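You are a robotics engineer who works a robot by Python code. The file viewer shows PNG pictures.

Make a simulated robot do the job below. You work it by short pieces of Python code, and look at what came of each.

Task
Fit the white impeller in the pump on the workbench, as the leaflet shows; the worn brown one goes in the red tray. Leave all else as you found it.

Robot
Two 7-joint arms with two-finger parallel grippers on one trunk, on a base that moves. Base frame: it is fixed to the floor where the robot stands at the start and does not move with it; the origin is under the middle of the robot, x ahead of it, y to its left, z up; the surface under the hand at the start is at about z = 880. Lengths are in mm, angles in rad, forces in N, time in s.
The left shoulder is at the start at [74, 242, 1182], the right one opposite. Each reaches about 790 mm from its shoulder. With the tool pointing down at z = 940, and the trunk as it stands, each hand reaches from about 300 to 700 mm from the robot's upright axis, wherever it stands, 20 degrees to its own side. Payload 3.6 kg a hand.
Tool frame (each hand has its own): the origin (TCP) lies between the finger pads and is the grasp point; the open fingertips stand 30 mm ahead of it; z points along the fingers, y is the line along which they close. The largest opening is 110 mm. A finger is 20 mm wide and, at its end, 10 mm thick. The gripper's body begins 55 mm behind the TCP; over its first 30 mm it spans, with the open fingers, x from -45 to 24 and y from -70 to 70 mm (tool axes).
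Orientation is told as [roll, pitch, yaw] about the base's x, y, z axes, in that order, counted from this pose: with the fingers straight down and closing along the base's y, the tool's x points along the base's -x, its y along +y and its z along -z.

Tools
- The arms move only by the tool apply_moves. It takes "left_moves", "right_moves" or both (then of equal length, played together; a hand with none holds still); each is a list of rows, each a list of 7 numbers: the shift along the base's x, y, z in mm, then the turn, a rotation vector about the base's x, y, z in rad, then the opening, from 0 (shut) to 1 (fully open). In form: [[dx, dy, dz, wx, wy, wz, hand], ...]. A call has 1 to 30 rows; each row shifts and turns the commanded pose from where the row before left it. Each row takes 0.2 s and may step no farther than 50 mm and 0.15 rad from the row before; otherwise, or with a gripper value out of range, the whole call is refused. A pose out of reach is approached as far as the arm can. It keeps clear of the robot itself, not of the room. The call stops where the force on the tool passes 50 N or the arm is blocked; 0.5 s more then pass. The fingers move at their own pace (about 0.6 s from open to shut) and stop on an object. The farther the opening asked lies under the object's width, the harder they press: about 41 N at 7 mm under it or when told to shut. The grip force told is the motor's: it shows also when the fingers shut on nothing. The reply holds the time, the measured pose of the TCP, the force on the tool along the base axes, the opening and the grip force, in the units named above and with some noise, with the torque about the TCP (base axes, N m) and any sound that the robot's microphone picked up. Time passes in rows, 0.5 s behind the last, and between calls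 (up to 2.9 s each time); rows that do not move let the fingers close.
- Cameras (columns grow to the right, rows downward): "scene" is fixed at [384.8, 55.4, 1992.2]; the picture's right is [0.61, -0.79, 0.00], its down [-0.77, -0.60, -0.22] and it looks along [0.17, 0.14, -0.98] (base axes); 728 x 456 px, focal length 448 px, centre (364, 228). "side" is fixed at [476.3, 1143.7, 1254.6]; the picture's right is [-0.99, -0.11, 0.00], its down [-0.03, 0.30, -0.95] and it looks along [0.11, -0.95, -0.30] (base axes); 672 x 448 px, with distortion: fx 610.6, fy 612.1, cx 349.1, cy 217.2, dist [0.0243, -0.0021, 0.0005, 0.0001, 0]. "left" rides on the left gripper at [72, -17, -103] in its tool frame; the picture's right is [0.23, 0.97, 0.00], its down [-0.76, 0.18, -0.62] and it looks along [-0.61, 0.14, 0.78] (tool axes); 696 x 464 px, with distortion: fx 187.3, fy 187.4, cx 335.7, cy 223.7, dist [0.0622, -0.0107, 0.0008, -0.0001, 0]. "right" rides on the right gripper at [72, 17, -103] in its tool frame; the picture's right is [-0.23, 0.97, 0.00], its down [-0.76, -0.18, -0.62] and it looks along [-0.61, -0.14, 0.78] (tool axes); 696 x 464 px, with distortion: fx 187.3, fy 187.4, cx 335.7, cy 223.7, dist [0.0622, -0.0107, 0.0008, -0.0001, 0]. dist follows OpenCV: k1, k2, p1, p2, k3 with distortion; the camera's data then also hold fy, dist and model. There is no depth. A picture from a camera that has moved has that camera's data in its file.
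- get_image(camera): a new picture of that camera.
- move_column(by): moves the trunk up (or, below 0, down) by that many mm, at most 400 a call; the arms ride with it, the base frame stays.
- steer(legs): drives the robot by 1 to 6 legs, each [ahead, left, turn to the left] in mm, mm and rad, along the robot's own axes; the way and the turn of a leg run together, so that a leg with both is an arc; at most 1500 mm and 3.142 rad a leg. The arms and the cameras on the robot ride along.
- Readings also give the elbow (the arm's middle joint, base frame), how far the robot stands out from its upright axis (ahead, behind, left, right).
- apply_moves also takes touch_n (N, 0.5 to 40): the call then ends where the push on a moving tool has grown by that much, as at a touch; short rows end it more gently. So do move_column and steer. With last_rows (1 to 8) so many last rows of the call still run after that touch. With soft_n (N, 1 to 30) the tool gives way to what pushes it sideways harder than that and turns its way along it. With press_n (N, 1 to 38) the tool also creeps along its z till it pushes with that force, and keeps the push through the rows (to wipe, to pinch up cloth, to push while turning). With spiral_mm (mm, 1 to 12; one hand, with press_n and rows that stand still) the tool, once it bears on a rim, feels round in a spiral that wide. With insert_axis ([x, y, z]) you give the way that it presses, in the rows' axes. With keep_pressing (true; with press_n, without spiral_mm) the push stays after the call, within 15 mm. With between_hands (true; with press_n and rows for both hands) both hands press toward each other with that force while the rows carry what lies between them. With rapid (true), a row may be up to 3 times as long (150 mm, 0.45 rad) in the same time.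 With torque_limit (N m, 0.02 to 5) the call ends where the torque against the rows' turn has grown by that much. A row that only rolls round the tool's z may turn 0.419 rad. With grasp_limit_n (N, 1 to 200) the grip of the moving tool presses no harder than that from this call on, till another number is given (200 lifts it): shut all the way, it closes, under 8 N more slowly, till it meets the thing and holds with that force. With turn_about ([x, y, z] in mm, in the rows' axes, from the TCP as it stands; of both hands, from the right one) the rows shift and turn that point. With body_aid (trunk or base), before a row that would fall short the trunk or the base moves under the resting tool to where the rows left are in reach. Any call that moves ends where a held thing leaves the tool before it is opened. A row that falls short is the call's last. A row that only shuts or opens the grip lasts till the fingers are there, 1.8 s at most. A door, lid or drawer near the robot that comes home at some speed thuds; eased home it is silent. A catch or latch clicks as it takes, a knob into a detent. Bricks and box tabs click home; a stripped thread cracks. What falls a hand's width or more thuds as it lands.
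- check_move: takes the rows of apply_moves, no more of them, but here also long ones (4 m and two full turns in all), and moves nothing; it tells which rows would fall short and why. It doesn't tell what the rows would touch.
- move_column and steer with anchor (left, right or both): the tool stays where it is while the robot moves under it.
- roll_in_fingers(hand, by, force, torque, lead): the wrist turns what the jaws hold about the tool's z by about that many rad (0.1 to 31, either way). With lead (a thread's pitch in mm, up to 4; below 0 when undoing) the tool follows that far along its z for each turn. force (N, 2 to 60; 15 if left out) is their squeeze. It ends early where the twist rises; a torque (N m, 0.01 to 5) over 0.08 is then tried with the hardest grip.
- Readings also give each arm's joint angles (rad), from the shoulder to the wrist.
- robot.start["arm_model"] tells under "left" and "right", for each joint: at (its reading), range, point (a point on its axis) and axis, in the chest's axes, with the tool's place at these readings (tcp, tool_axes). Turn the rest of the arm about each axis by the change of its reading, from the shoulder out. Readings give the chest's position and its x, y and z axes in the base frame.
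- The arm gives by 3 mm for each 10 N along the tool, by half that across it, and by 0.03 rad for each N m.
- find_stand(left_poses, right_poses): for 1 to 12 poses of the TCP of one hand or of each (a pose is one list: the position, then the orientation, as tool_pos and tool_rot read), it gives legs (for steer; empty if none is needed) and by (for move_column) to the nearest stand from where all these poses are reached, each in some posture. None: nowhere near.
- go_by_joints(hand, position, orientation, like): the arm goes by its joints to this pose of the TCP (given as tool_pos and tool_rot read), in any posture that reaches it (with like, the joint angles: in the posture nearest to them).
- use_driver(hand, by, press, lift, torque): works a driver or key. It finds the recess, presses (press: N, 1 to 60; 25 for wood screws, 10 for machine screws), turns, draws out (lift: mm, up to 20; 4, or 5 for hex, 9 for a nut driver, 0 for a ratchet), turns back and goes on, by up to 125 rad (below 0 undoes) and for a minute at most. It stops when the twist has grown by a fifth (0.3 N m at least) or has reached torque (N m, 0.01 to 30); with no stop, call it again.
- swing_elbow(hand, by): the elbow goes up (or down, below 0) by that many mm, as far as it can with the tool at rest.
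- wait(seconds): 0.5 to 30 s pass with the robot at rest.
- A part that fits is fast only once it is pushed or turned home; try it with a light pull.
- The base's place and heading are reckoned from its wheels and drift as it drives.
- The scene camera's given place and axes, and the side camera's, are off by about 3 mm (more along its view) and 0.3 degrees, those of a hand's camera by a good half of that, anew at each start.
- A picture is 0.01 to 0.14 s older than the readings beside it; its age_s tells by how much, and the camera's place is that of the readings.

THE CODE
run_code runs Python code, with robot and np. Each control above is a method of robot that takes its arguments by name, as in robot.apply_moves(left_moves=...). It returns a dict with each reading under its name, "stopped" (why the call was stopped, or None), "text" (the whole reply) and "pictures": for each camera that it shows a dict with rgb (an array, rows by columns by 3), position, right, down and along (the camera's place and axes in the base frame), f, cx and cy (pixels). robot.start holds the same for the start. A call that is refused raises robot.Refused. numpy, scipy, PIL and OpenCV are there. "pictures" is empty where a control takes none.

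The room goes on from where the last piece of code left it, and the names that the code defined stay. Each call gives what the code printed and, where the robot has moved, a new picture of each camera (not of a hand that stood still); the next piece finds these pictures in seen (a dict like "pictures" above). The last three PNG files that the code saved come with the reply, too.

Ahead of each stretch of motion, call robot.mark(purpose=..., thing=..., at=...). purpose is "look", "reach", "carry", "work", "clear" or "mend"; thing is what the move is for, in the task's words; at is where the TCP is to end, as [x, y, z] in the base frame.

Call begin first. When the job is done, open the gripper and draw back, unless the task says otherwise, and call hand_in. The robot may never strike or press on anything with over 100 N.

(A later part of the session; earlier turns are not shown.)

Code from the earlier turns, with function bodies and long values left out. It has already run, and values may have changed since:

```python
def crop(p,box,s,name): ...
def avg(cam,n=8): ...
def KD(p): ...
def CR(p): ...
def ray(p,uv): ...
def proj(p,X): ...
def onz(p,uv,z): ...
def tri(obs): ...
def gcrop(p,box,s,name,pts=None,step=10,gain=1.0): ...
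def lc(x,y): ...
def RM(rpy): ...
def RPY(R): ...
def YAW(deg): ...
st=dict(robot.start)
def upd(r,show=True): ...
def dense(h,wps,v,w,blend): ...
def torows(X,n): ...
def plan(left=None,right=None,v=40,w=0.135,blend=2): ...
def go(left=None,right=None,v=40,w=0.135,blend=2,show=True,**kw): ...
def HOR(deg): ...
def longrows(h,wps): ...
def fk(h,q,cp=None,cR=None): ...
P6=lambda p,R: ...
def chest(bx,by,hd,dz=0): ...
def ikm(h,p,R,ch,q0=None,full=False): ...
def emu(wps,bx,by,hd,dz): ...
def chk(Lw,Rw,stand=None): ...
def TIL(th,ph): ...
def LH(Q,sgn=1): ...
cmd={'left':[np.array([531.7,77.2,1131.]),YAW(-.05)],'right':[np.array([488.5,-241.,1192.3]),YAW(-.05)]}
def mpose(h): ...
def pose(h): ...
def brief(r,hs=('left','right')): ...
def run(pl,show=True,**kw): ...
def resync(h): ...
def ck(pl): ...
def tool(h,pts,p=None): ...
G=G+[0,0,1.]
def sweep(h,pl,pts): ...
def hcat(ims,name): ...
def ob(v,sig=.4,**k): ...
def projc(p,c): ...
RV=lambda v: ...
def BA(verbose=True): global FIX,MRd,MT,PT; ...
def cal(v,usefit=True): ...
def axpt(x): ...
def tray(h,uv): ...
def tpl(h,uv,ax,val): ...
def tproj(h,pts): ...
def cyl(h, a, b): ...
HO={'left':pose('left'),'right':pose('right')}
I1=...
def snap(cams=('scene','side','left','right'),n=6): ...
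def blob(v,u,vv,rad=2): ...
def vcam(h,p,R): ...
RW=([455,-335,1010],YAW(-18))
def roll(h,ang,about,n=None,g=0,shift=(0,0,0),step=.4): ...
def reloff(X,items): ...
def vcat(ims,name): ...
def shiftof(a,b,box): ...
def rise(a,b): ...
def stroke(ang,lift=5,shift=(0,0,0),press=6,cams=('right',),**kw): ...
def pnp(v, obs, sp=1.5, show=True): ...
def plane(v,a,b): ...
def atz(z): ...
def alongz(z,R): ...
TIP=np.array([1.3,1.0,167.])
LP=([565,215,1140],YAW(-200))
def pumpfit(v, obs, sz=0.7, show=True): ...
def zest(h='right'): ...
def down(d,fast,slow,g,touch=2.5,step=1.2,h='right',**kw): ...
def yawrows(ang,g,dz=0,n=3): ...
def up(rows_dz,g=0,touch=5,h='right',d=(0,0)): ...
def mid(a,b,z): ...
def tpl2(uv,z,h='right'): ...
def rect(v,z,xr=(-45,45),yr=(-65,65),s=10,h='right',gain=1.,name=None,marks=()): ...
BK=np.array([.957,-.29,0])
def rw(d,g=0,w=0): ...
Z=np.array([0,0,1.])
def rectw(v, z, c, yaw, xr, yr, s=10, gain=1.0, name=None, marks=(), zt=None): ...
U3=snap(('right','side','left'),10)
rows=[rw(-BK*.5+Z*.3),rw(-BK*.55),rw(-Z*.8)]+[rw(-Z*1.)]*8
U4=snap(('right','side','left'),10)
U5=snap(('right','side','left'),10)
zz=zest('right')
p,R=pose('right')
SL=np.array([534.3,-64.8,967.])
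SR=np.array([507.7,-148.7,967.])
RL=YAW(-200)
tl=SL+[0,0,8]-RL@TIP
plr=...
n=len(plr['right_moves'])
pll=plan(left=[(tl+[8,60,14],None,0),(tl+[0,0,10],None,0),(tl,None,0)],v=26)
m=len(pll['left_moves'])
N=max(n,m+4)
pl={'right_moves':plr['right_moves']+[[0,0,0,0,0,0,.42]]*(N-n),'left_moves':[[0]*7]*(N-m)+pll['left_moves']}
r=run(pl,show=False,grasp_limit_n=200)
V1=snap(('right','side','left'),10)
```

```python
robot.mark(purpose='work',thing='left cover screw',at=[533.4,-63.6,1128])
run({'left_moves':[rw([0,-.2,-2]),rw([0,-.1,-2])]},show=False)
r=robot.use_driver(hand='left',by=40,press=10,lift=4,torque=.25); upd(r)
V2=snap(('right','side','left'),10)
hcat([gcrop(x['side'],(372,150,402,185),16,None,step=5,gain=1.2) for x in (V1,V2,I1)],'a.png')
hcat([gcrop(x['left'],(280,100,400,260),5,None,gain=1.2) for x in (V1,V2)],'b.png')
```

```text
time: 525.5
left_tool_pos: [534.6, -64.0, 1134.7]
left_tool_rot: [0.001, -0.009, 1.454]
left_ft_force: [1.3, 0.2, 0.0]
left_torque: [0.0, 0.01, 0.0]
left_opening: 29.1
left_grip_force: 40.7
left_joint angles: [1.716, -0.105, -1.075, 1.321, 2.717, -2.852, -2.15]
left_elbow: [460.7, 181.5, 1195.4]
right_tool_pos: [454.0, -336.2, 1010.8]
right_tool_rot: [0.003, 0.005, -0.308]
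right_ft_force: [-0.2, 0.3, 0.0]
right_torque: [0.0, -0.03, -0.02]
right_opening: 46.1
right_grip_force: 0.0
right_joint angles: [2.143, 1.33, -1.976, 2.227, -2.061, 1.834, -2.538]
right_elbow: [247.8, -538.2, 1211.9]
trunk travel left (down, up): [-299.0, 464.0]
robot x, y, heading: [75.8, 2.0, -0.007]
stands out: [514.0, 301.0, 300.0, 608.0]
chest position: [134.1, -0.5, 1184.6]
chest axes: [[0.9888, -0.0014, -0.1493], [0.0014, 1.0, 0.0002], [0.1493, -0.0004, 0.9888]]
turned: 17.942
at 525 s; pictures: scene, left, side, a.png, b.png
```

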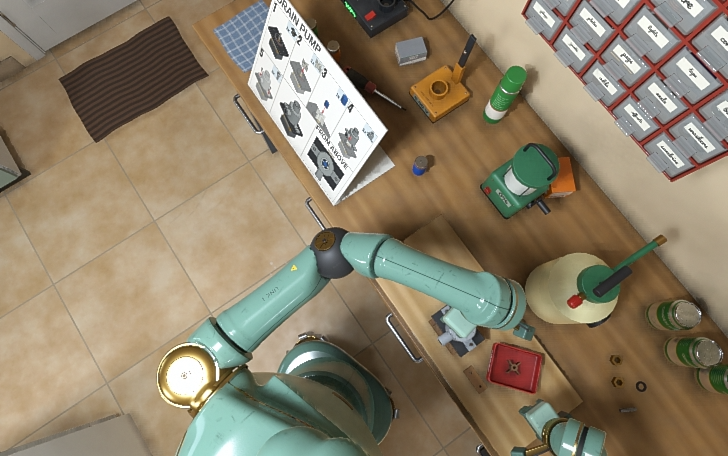

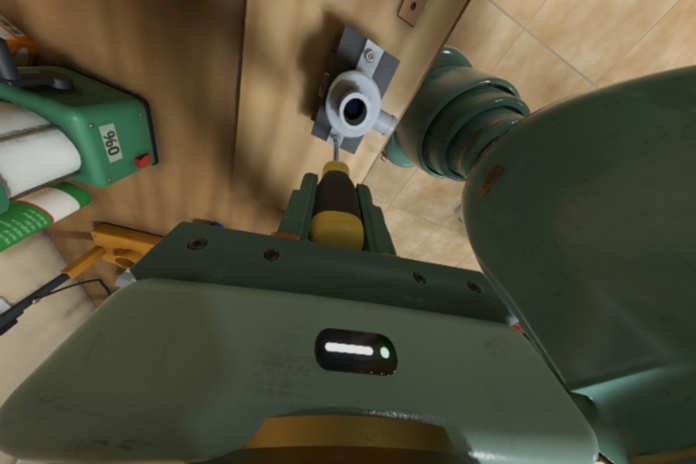

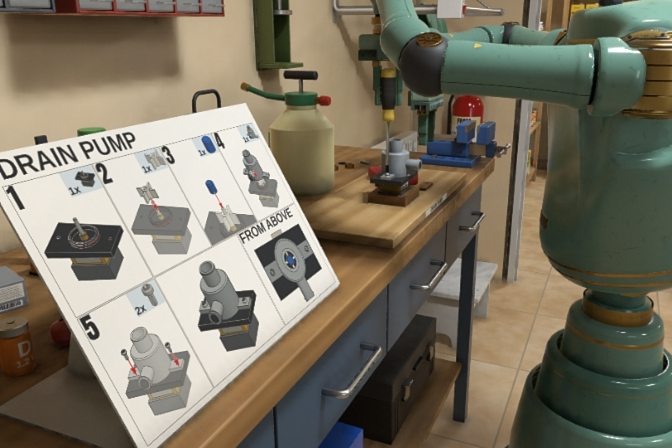

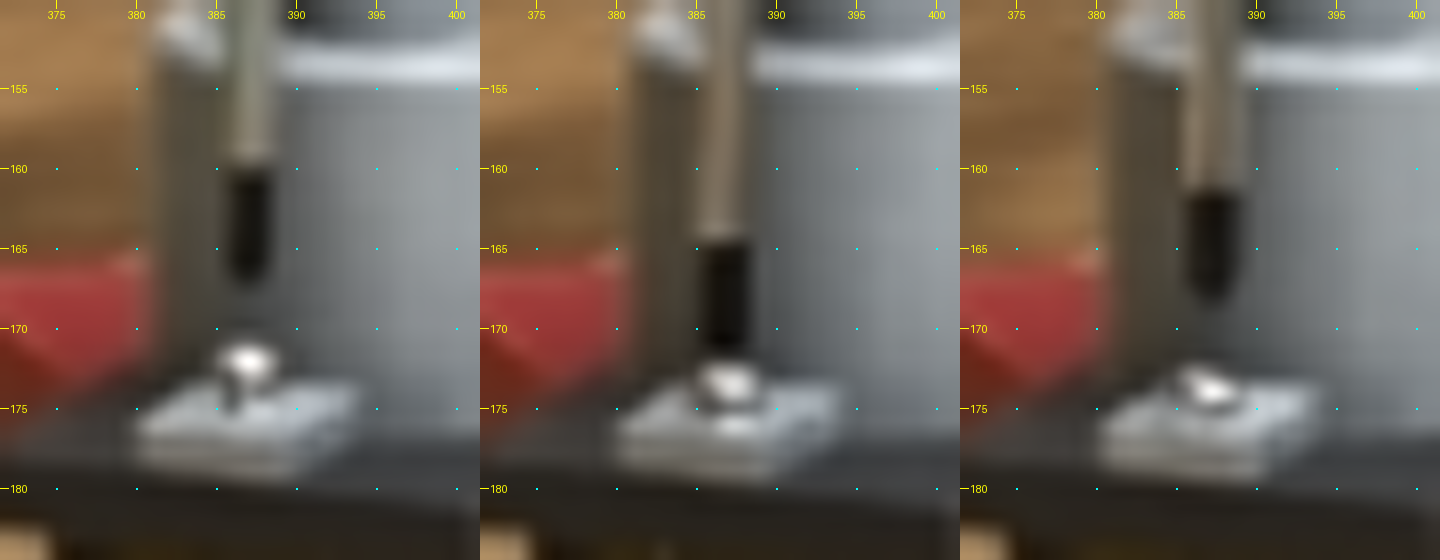

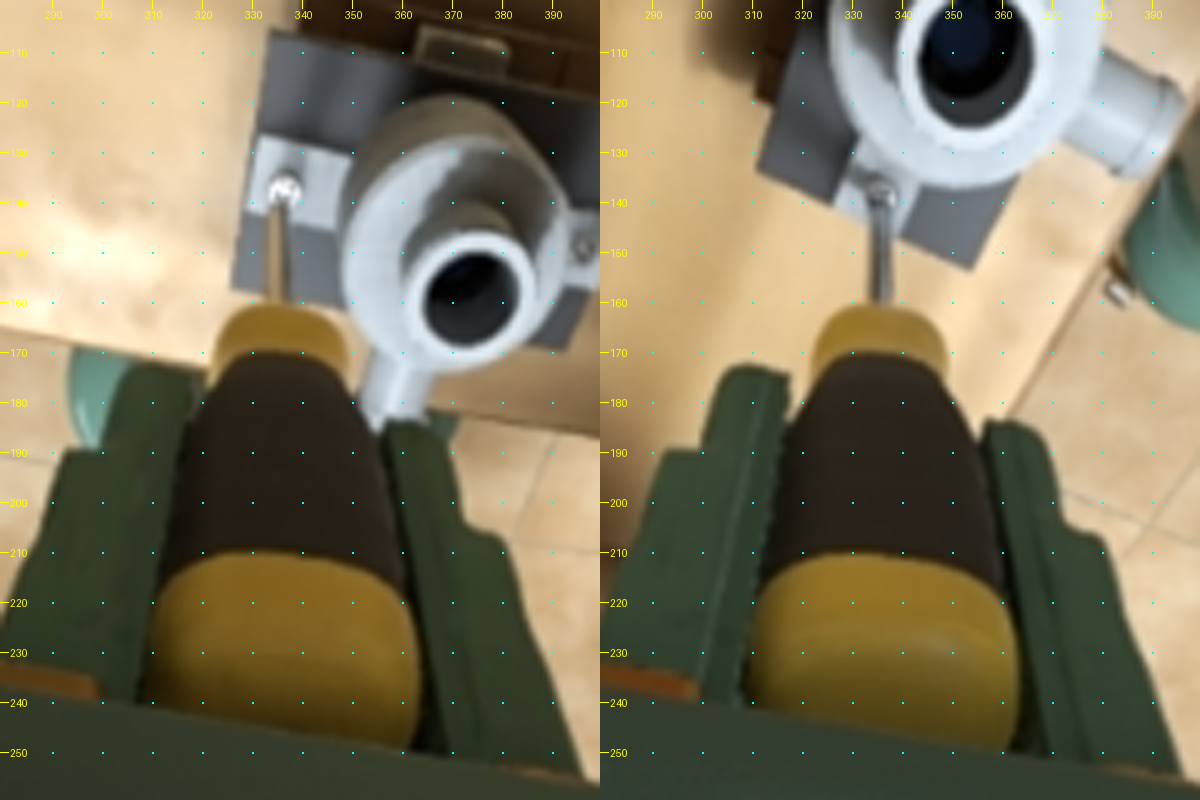

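```python
print([j['range'] for j in robot.start['arm_model']['left']['joints']] if 'joints' in robot.start['arm_model']['left'] else robot.start['arm_model']['left'])
r=robot.use_driver(hand='left',by=25,press=10,lift=4,torque=.25); upd(r)
V3=snap(('right','side','left'),10)
hcat([gcrop(x['side'],(372,150,402,185),16,None,step=5,gain=1.2) for x in (V2,V3,I1)],'a.png')
hcat([gcrop(x['left'],(280,100,400,260),5,None,gain=1.2) for x in (V2,V3)],'b.png')
```

```text
{'at': [2.15321, 0.42865, -1.67395, 1.72194, 2.60211, -1.94203, 1.90939], 'range': [[-1.15192, 2.96706], [-0.40143, 2.56563], [-2.56563, 2.56563], [0.03491, 2.51327], [-2.86234, 2.86234], [-2.86234, 2.86234], [-3.00197, 3.00197]], 'point': [[19.3, 173.8, 0.2], [19.3, 241.8, 0.2], [90.4, 280.7, 47.0], [267.9, 345.1, 160.5], [317.7, 264.9, 181.6], [373.1, 77.5, 194.2], [381.3, 77.5, 139.8]], 'axis': [[0.0, -1.0, 0.0001], [-0.5506, 0.0001, 0.8348], [-0.7593, -0.4156, -0.5007], [0.5119, 0.0936, -0.8539], [-0.2829, 0.957, -0.0647], [-0.8826, 0.2869, 0.3724], [-0.1496, -0.0002, 0.9888]], 'slides': [False, False, False, False, False, False, False], 'tcp': [401.5, 77.5, 6.4], 'tool_axes': [[-0.9888, -0.0007, -0.1496], [-0.0007, 1.0, 0.0001], [0.1496, 0.0002, -0.9888]]}
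time: 547.5
left_tool_pos: [533.6, -64.8, 1127.5]
left_tool_rot: [-0.005, -0.008, 2.293]
left_ft_force: [0.5, -0.7, -0.7]
left_torque: [0.02, 0.05, 0.03]
left_opening: 29.1
left_grip_force: 40.8
left_joint angles: [1.707, -0.101, -1.089, 1.33, 2.676, -2.805, -1.349]
left_elbow: [462.0, 183.9, 1193.4]
right_tool_pos: [454.0, -336.2, 1010.7]
right_tool_rot: [0.003, 0.005, -0.308]
right_ft_force: [0.3, 0.5, 0.4]
right_torque: [-0.02, 0.02, 0.0]
right_opening: 46.1
right_grip_force: 0.2
right_joint angles: [2.142, 1.33, -1.976, 2.227, -2.063, 1.833, -2.536]
right_elbow: [247.8, -538.2, 1211.9]
trunk travel left (down, up): [-299.0, 464.0]
robot x, y, heading: [75.8, 2.0, -0.007]
stands out: [543.0, 301.0, 300.0, 608.0]
chest position: [134.1, -0.5, 1184.9]
chest axes: [[0.9888, -0.0013, -0.1491], [0.0014, 1.0, 0.0003], [0.1491, -0.0005, 0.9888]]
turned: 8.36
stopped: the twist has grown
at 547 s; pictures: scene, left, side, a.png, b.png
```

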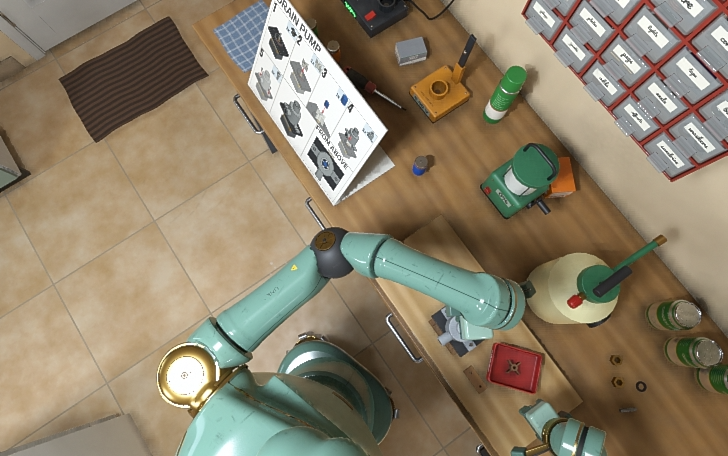

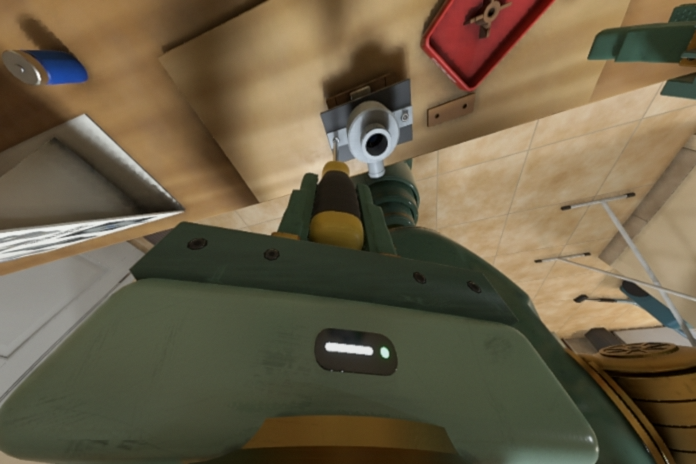

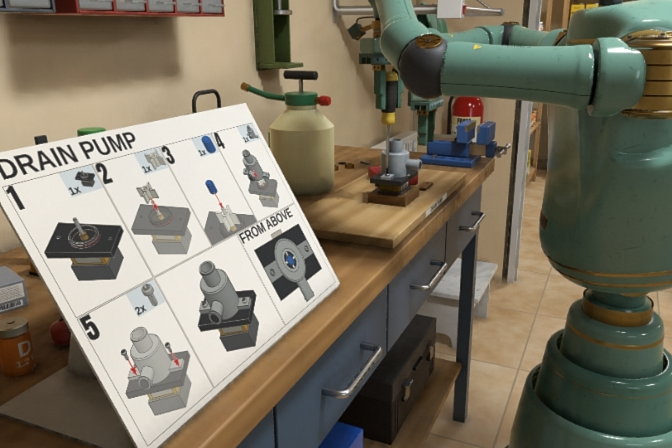

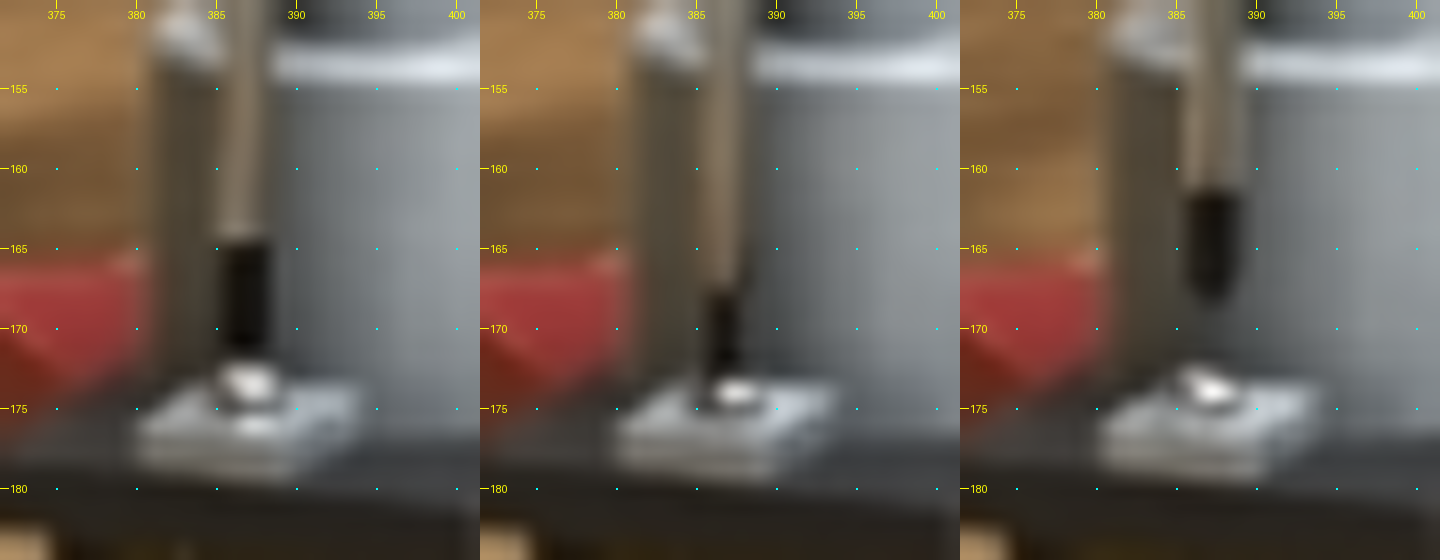

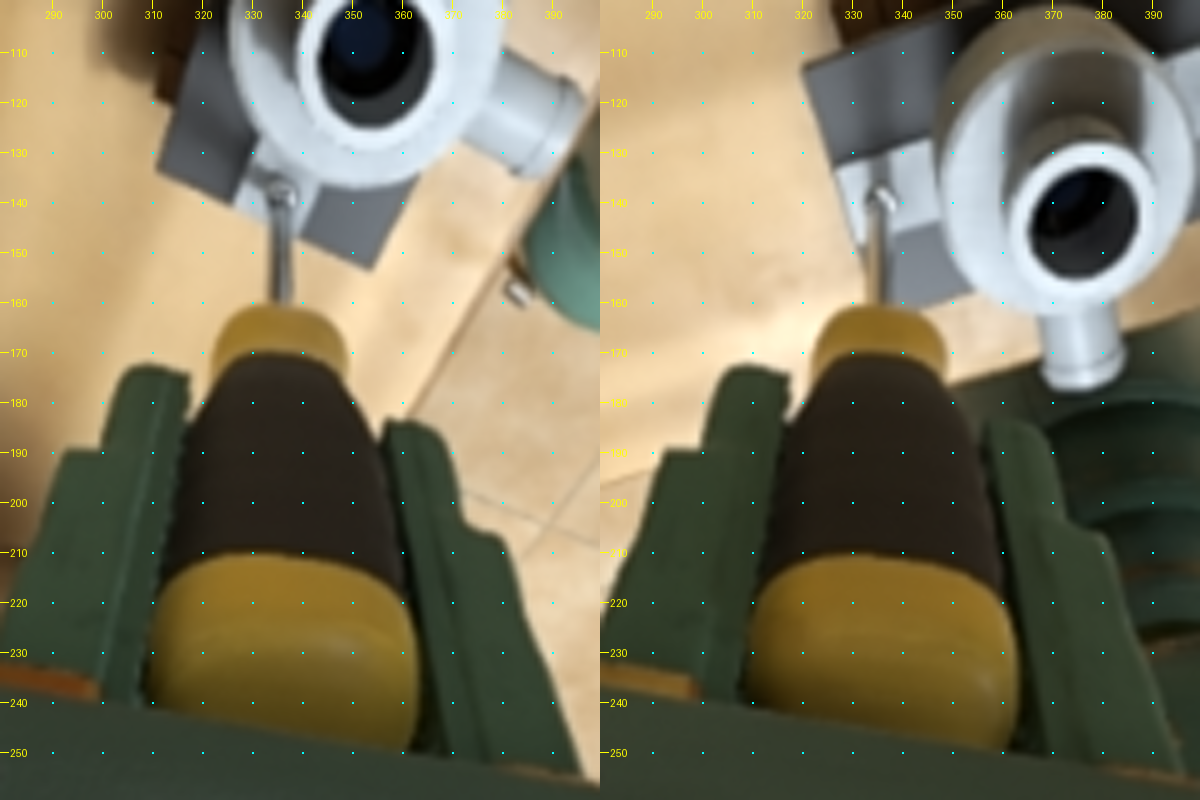

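```python
resync('left')
p,R=pose('left'); z=R[:,2]
rows=[[0]*7]*3+roll('left',.42,TIP,n=15)
r=run({'left_moves':rows},press_n=12,torque_limit=.36,show=False); brief(r,['left'])
V4=snap(('right','side','left'),8)
hcat([gcrop(x['side'],(372,150,402,185),16,None,step=5,gain=1.2) for x in (V3,V4,I1)],'a.png')
hcat([gcrop(x['left'],(280,100,400,260),5,None,gain=1.2) for x in (V3,V4)],'b.png')
hcat([gcrop(x['right'],(570,70,680,150),6,None,gain=1.2) for x in (V1,V4)],'c.png')
```

```text
t 550.5 stopped: stopped in row 11 (left hand): the torque grew by the amount asked; the commanded pose is now the measured one
  left [533.2, -64.6, 1127.0] [-0.004, 0.001, 2.096] dcmd [-1.1  0.3 -0.5] [-0.008 -0.007  0.223] F [-0.4, 0.4, -1.8] T [-0.1, -0.13, 0.07] open 29.1 40.7 q [1.689, -0.103, -1.065, 1.344, 2.698, -2.857, -1.496]
  > left joints allow a turn about the tool's z of: [1.396, -5.585]
  > stopped in row 11 (left hand): the torque grew by the amount asked; the commanded pose is now the measured one
at 551 s; pictures: scene, left, side, a.png, b.png, c.png
```

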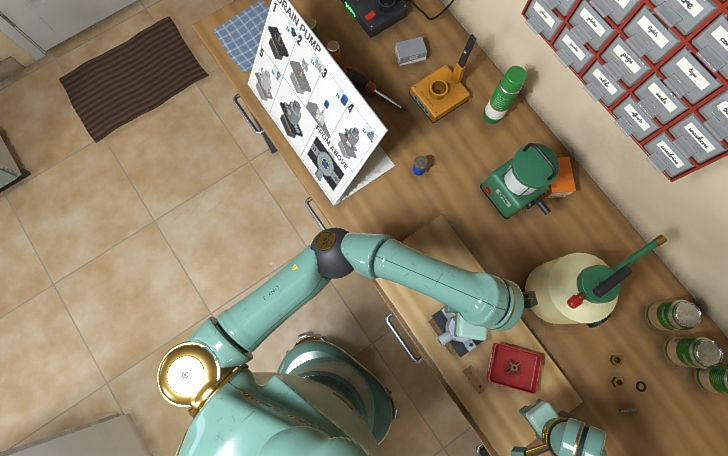

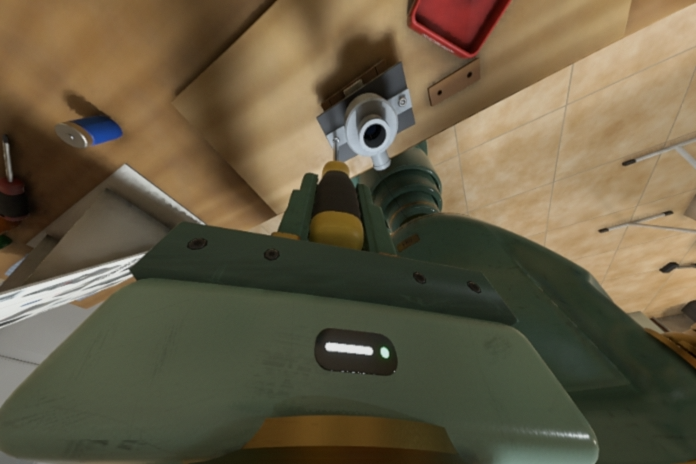

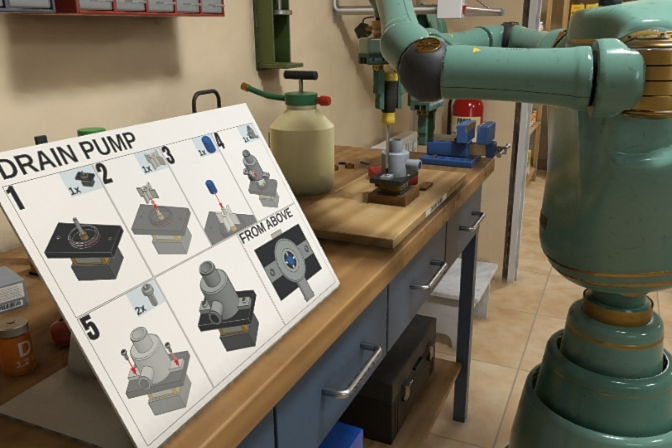

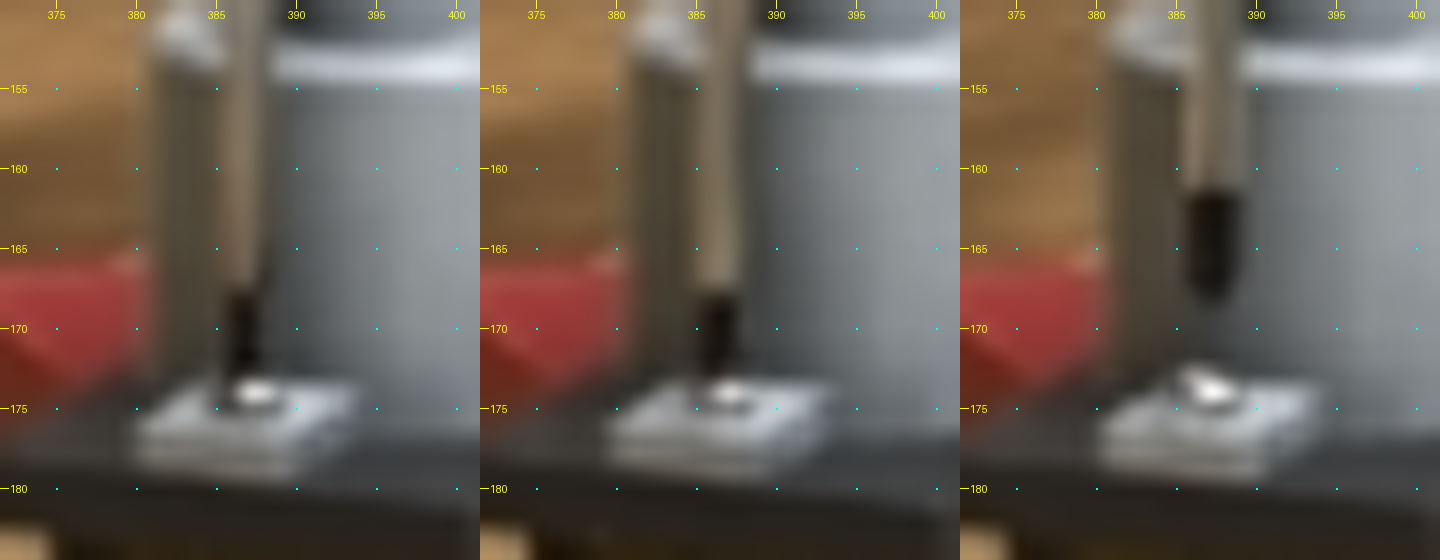

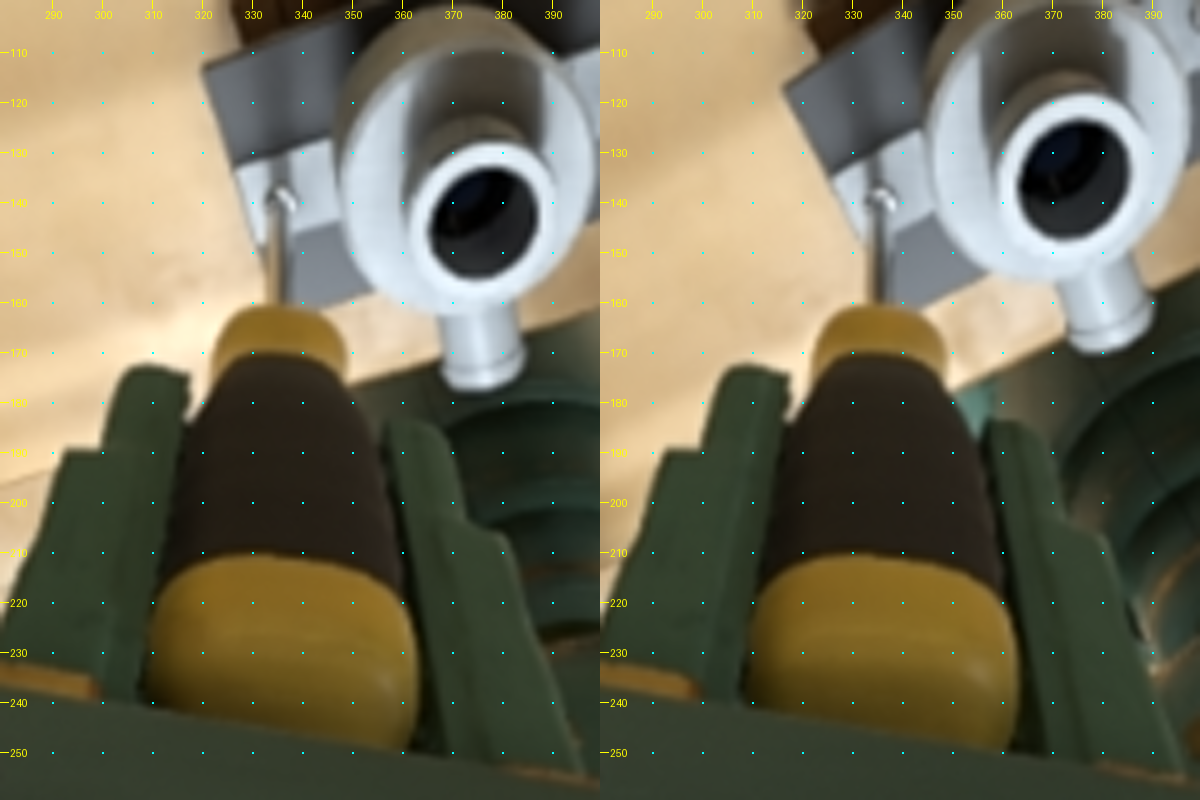

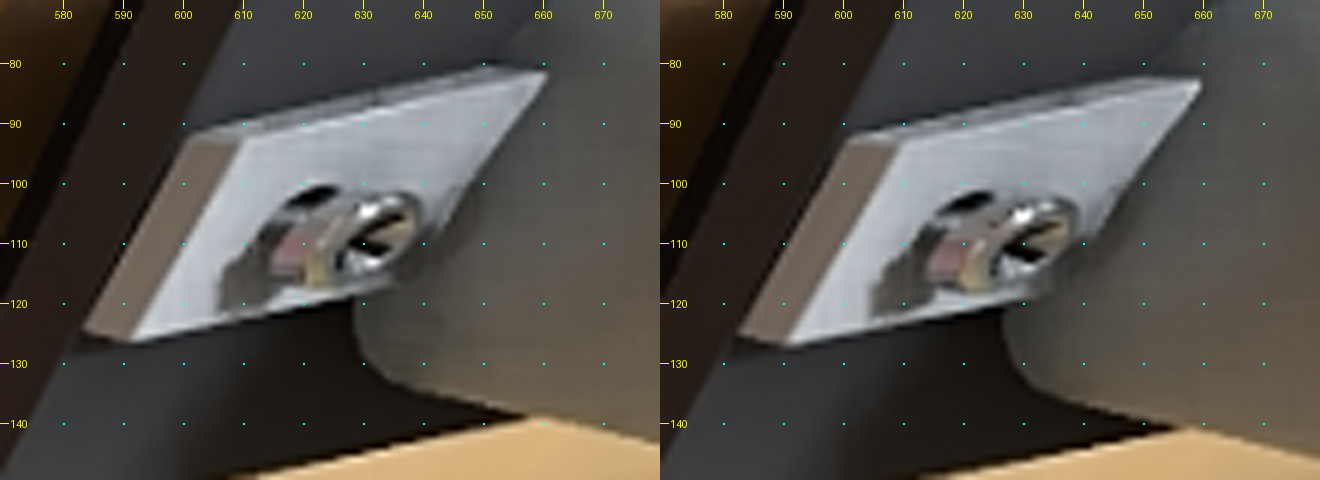

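```python
cp=np.array(st['chest position'],float); ca=np.array(st['chest axes'],float)
print(fk('left',np.array(st['left_joint angles']),cp,ca.T)[0],fk('left',np.array(st['left_joint angles']),cp,ca)[0])
for dz in (-40,0,50,80,120,160):
    out=[]
    for h,p,R,full in(('left',SR+[0,0,163],YAW(-200),False),('left',SL+[0,0,163],YAW(-200),False),('left',*HO['left'],True),('right',*HO['right'],True),('right',G,YAW(-17.2),True)):
        m,q=ikm(h,np.array(p),R,(cp+[0,0,dz],ca.T),full=full); out.append(round(float(m),2))
        if len(out)==1: q1=q.round(2)
    print(dz,out,q1)
```

```text
[ 534.27823299  -64.08009109 1127.34725024] [ 533.59506613  -62.90655392 1248.00594808]
-40 [0.1, 0.21, -0.7, 0.08, 0.24] [ 2.18 -0.3  -1.57  0.99  2.73 -2.1  -1.5 ]
0 [0.12, 0.32, -0.7, 0.03, 0.23] [ 2.09 -0.28 -1.57  1.08  2.6  -2.02 -1.5 ]
50 [0.14, 0.41, -0.72, -0.37, 0.2] [ 1.96 -0.26 -1.57  1.16  2.45 -1.97 -1.5 ]
80 [0.14, 0.41, -0.75, 0.31, 0.17] [ 1.88 -0.26 -1.57  1.19  2.36 -1.94 -1.5 ]
120 [0.15, 0.42, -0.78, 0.27, 0.1] [ 1.77 -0.25 -1.57  1.21  2.24 -1.92 -1.5 ]
160 [0.15, 0.42, -0.83, 0.26, nan] [ 1.65 -0.25 -1.57  1.21  2.12 -1.91 -1.5 ]
at 551 s; pictures: none, as the robot has not moved
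```

```python
resync('left'); p,R=pose('left')
C=(SL+SR)/2+[.5,0,0]
yw0=np.degrees(RPY(R)[2])-360
wps=[(p+[0,0,10],None,0)]
for k,a in enumerate((62,28,-17,-62,-95)):
    Rk=YAW(yw0+(-200-yw0)*(k+1)/5); t=C+[47*np.cos(np.radians(a)),47*np.sin(np.radians(a)),14]; wps.append((t-Rk@TIP,Rk,0))
tr=SR+[.3,0,6]-YAW(-200)@TIP
wps+=[(tr+[0,0,6],YAW(-200),0),(tr,YAW(-200),0)]
pl=plan(left=wps,v=16)
if ck(pl):
    robot.mark(purpose='carry',thing='screwdriver',at=list(map(float,tr)))
    r=run(pl,show=False); brief(r,['left'])
V5=snap(('right','side','left'),10)
gcrop(V5['left'],(315,115,360,160),14,'a.png',step=5,gain=1.2)
gcrop(V5['right'],(570,70,696,150),9,'b.png',gain=1.2)
```

```text
13 every row is in reach
t 553.6 stopped: None
  left [508.4, -145.9, 1140.0] [0.001, -0.004, 2.789] dcmd [ 1.3  1.4 -0. ] [ 0.     0.004 -0.004] F [0.5, -0.6, -1.3] T [-0.01, 0.0, 0.03] open 29.1 41.6 q [1.953, -0.291, -1.339, 1.073, 2.534, -2.295, -1.248]
  > left joints allow a turn about the tool's z of: [2.094, -4.712]
at 554 s; pictures: scene, left, side, a.png, b.png
```

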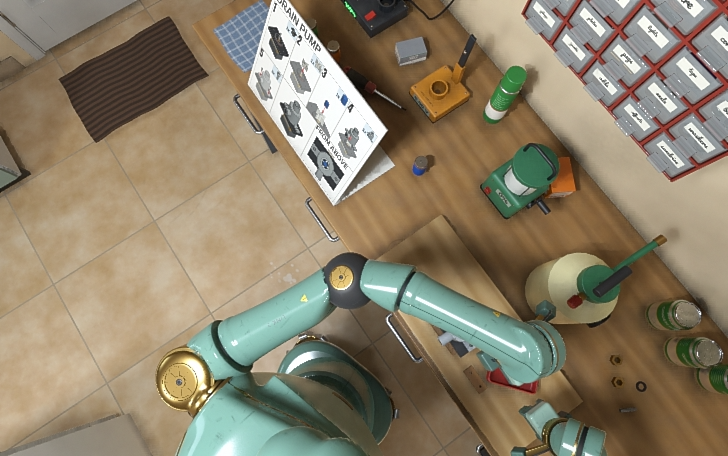

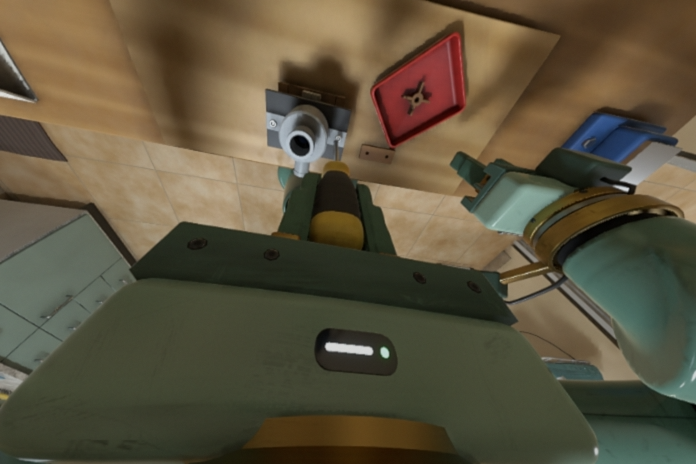

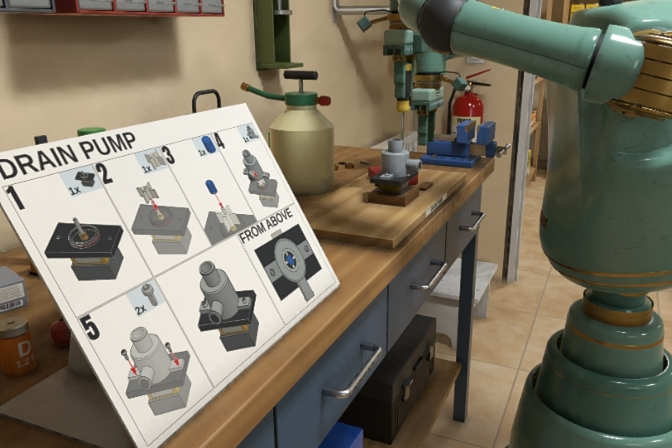

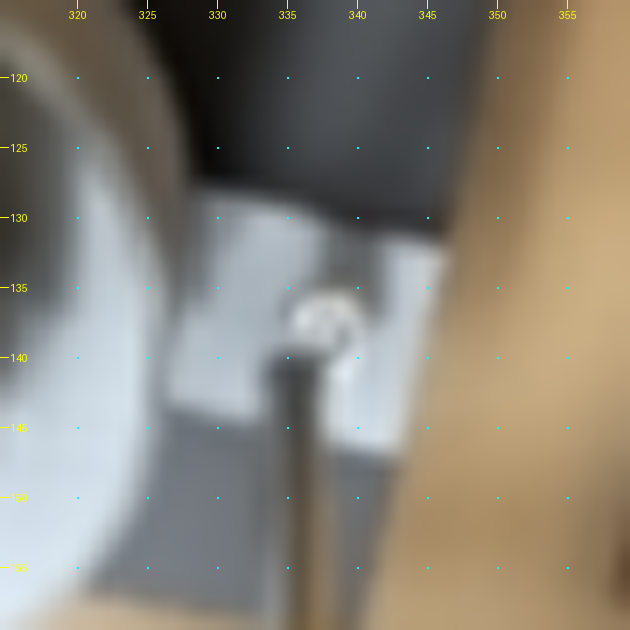

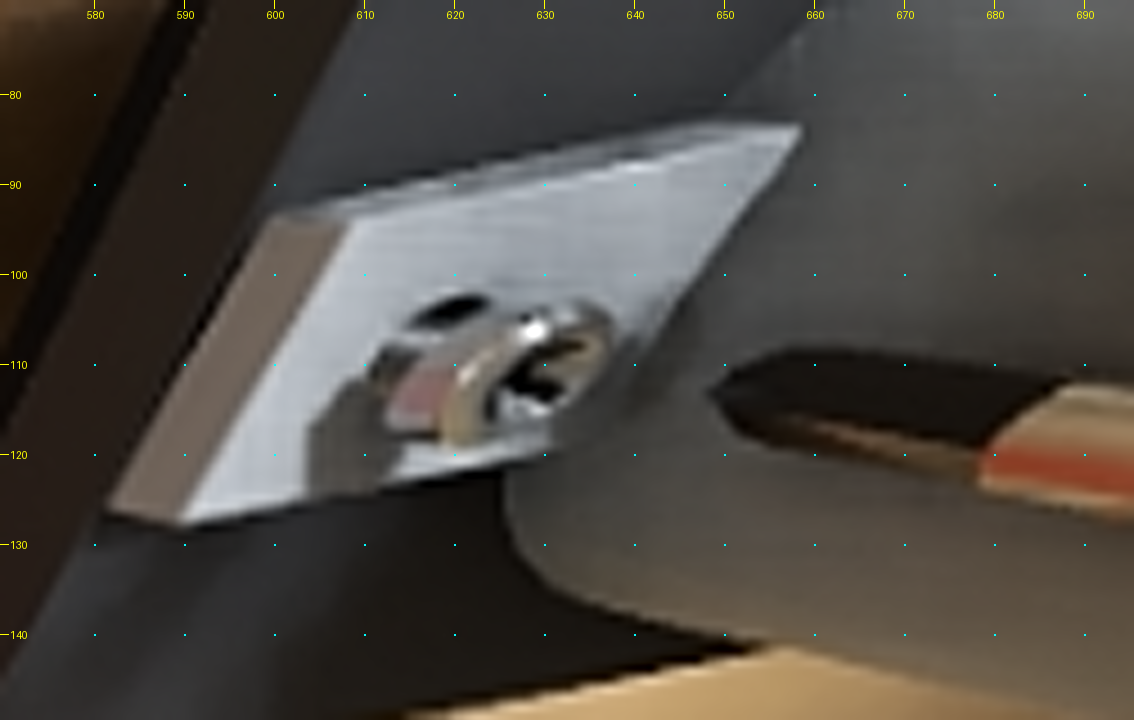

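```python
d,res=reloff(SR,[(V5['left'],(335.7-337.6,139.6-137.9)),(V5['right'],(649-630.6,113-110.3))]); print(d,res)
```

```text
[1.09 1.6  8.35] [ 0.7 -0.7  0.1 -0.3]
at 554 s; pictures: none, as the robot has not moved
```

```python
robot.mark(purpose='work',thing='right cover screw',at=[507,-148,1128])
run({'left_moves':[rw([-.5,-1,-1.5]),rw([-.5,-1,-1.5])]},show=False)
V6=snap(('right','left'),6)
r=robot.use_driver(hand='left',by=40,press=10,lift=4,torque=.3); upd(r,False); print('\n'.join(l for l in r['text'].split('\n') if not l.startswith(('right','chest','trunk','robot','stands'))))
V7=snap(('right','side','left'),10)
vcat([gcrop(x['right'],(580,85,696,135),9,None,gain=1.2) for x in (V6,V7)],'a.png')
hcat([gcrop(x['left'],(280,100,400,260),5,None,gain=1.2) for x in (V6,V7)],'b.png')
```

```text
time: 610.7
left_tool_pos: [507.1, -149.1, 1133.5]
left_tool_rot: [0.001, -0.008, 1.39]
left_ft_force: [0.4, 0.2, -0.8]
left_torque: [0.02, -0.01, -0.01]
left_opening: 29.1
left_grip_force: 40.7
left_joint angles: [1.716, -0.393, -1.012, 1.058, 2.557, -2.854, -2.225]
left_elbow: [428.7, 98.5, 1198.1]
turned: 12.305
at 611 s; pictures: scene, left, side, a.png, b.png
```

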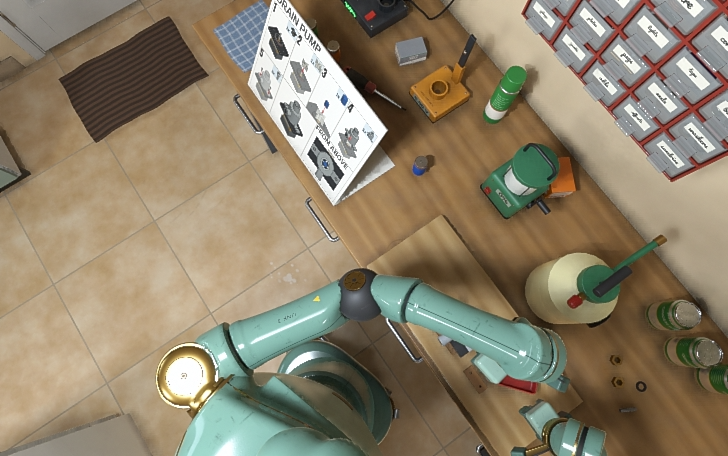

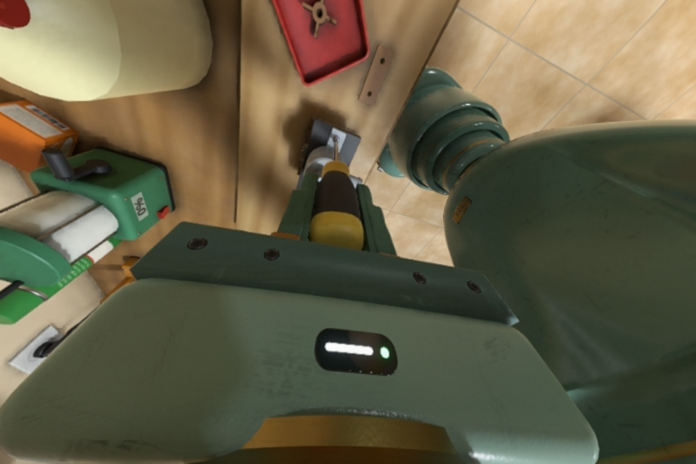

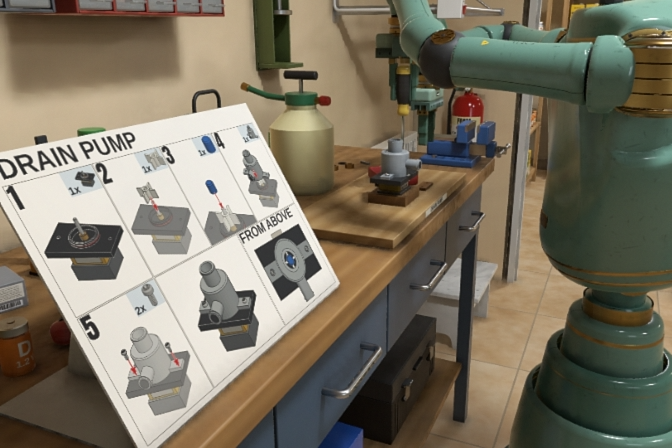

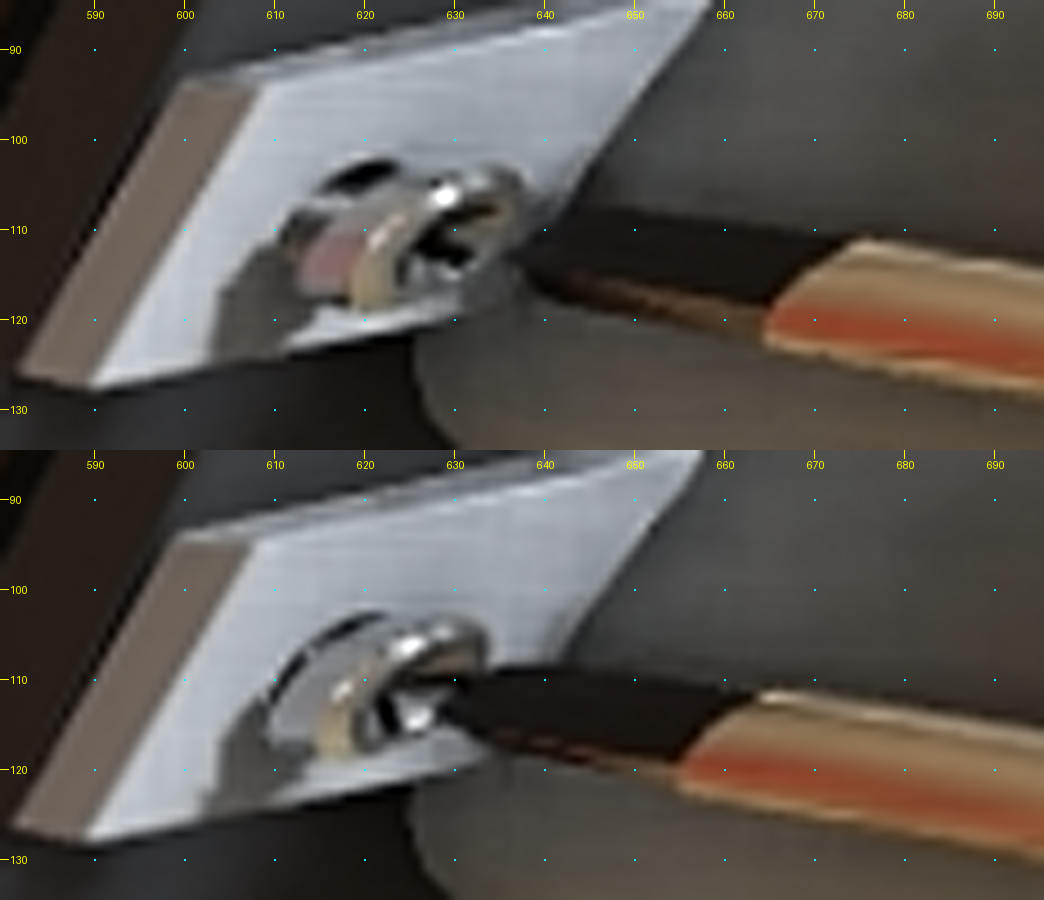

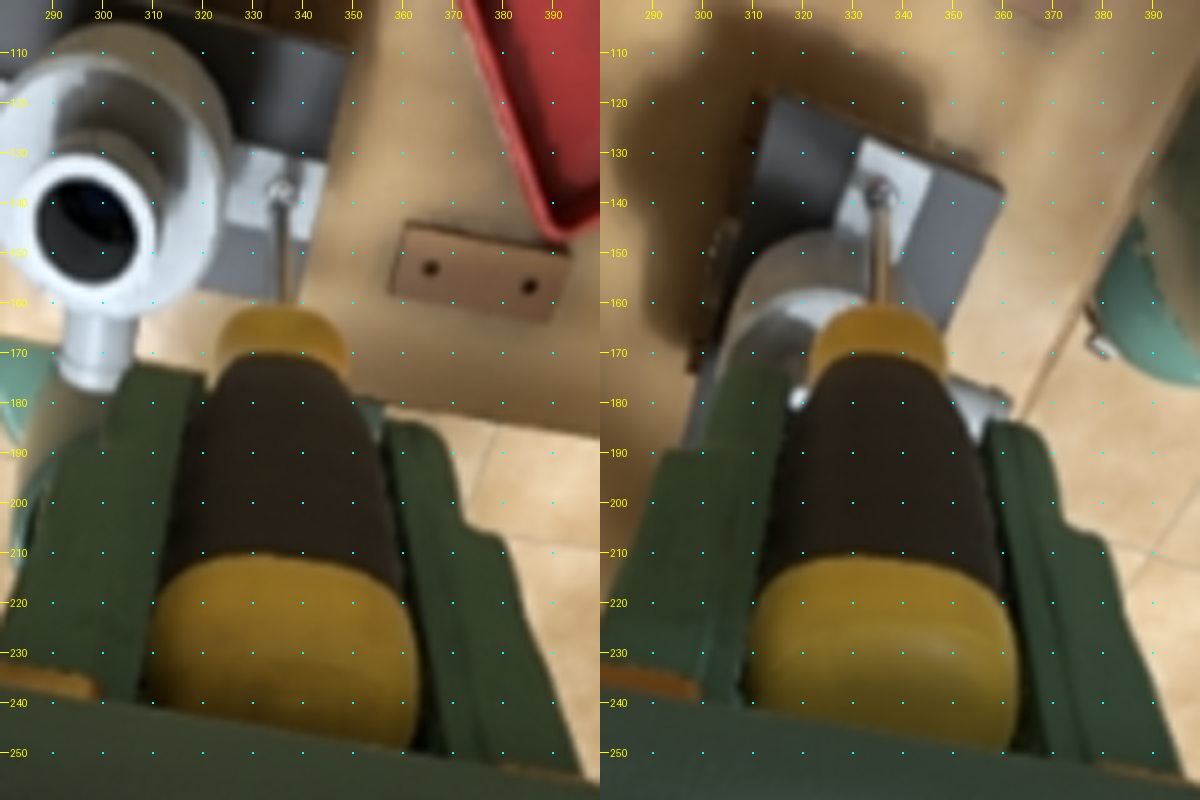

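```python
r=robot.use_driver(hand='left',by=25,press=10,lift=4,torque=.3); upd(r,False); print('\n'.join(l for l in r['text'].split('\n') if not l.startswith(('right','chest','trunk','robot','stands'))))
V8=snap(('right','side','left'),10)
vcat([gcrop(x['right'],(580,85,696,135),9,None,gain=1.2) for x in (V7,V8)],'a.png')
hcat([gcrop(x['left'],(280,100,400,260),5,None,gain=1.2) for x in (V7,V8)],'b.png')
```

```text
time: 642.5
left_tool_pos: [508.1, -150.2, 1127.3]
left_tool_rot: [-0.007, -0.01, 2.985]
left_ft_force: [-0.4, 0.7, -1.2]
left_torque: [-0.01, 0.0, 0.01]
left_opening: 29.1
left_grip_force: 41.0
left_joint angles: [1.709, -0.389, -1.031, 1.059, 2.517, -2.796, -0.684]
left_elbow: [430.0, 99.3, 1197.5]
turned: 12.671
stopped: the twist has grown
at 642 s; pictures: scene, left, side, a.png, b.png
```

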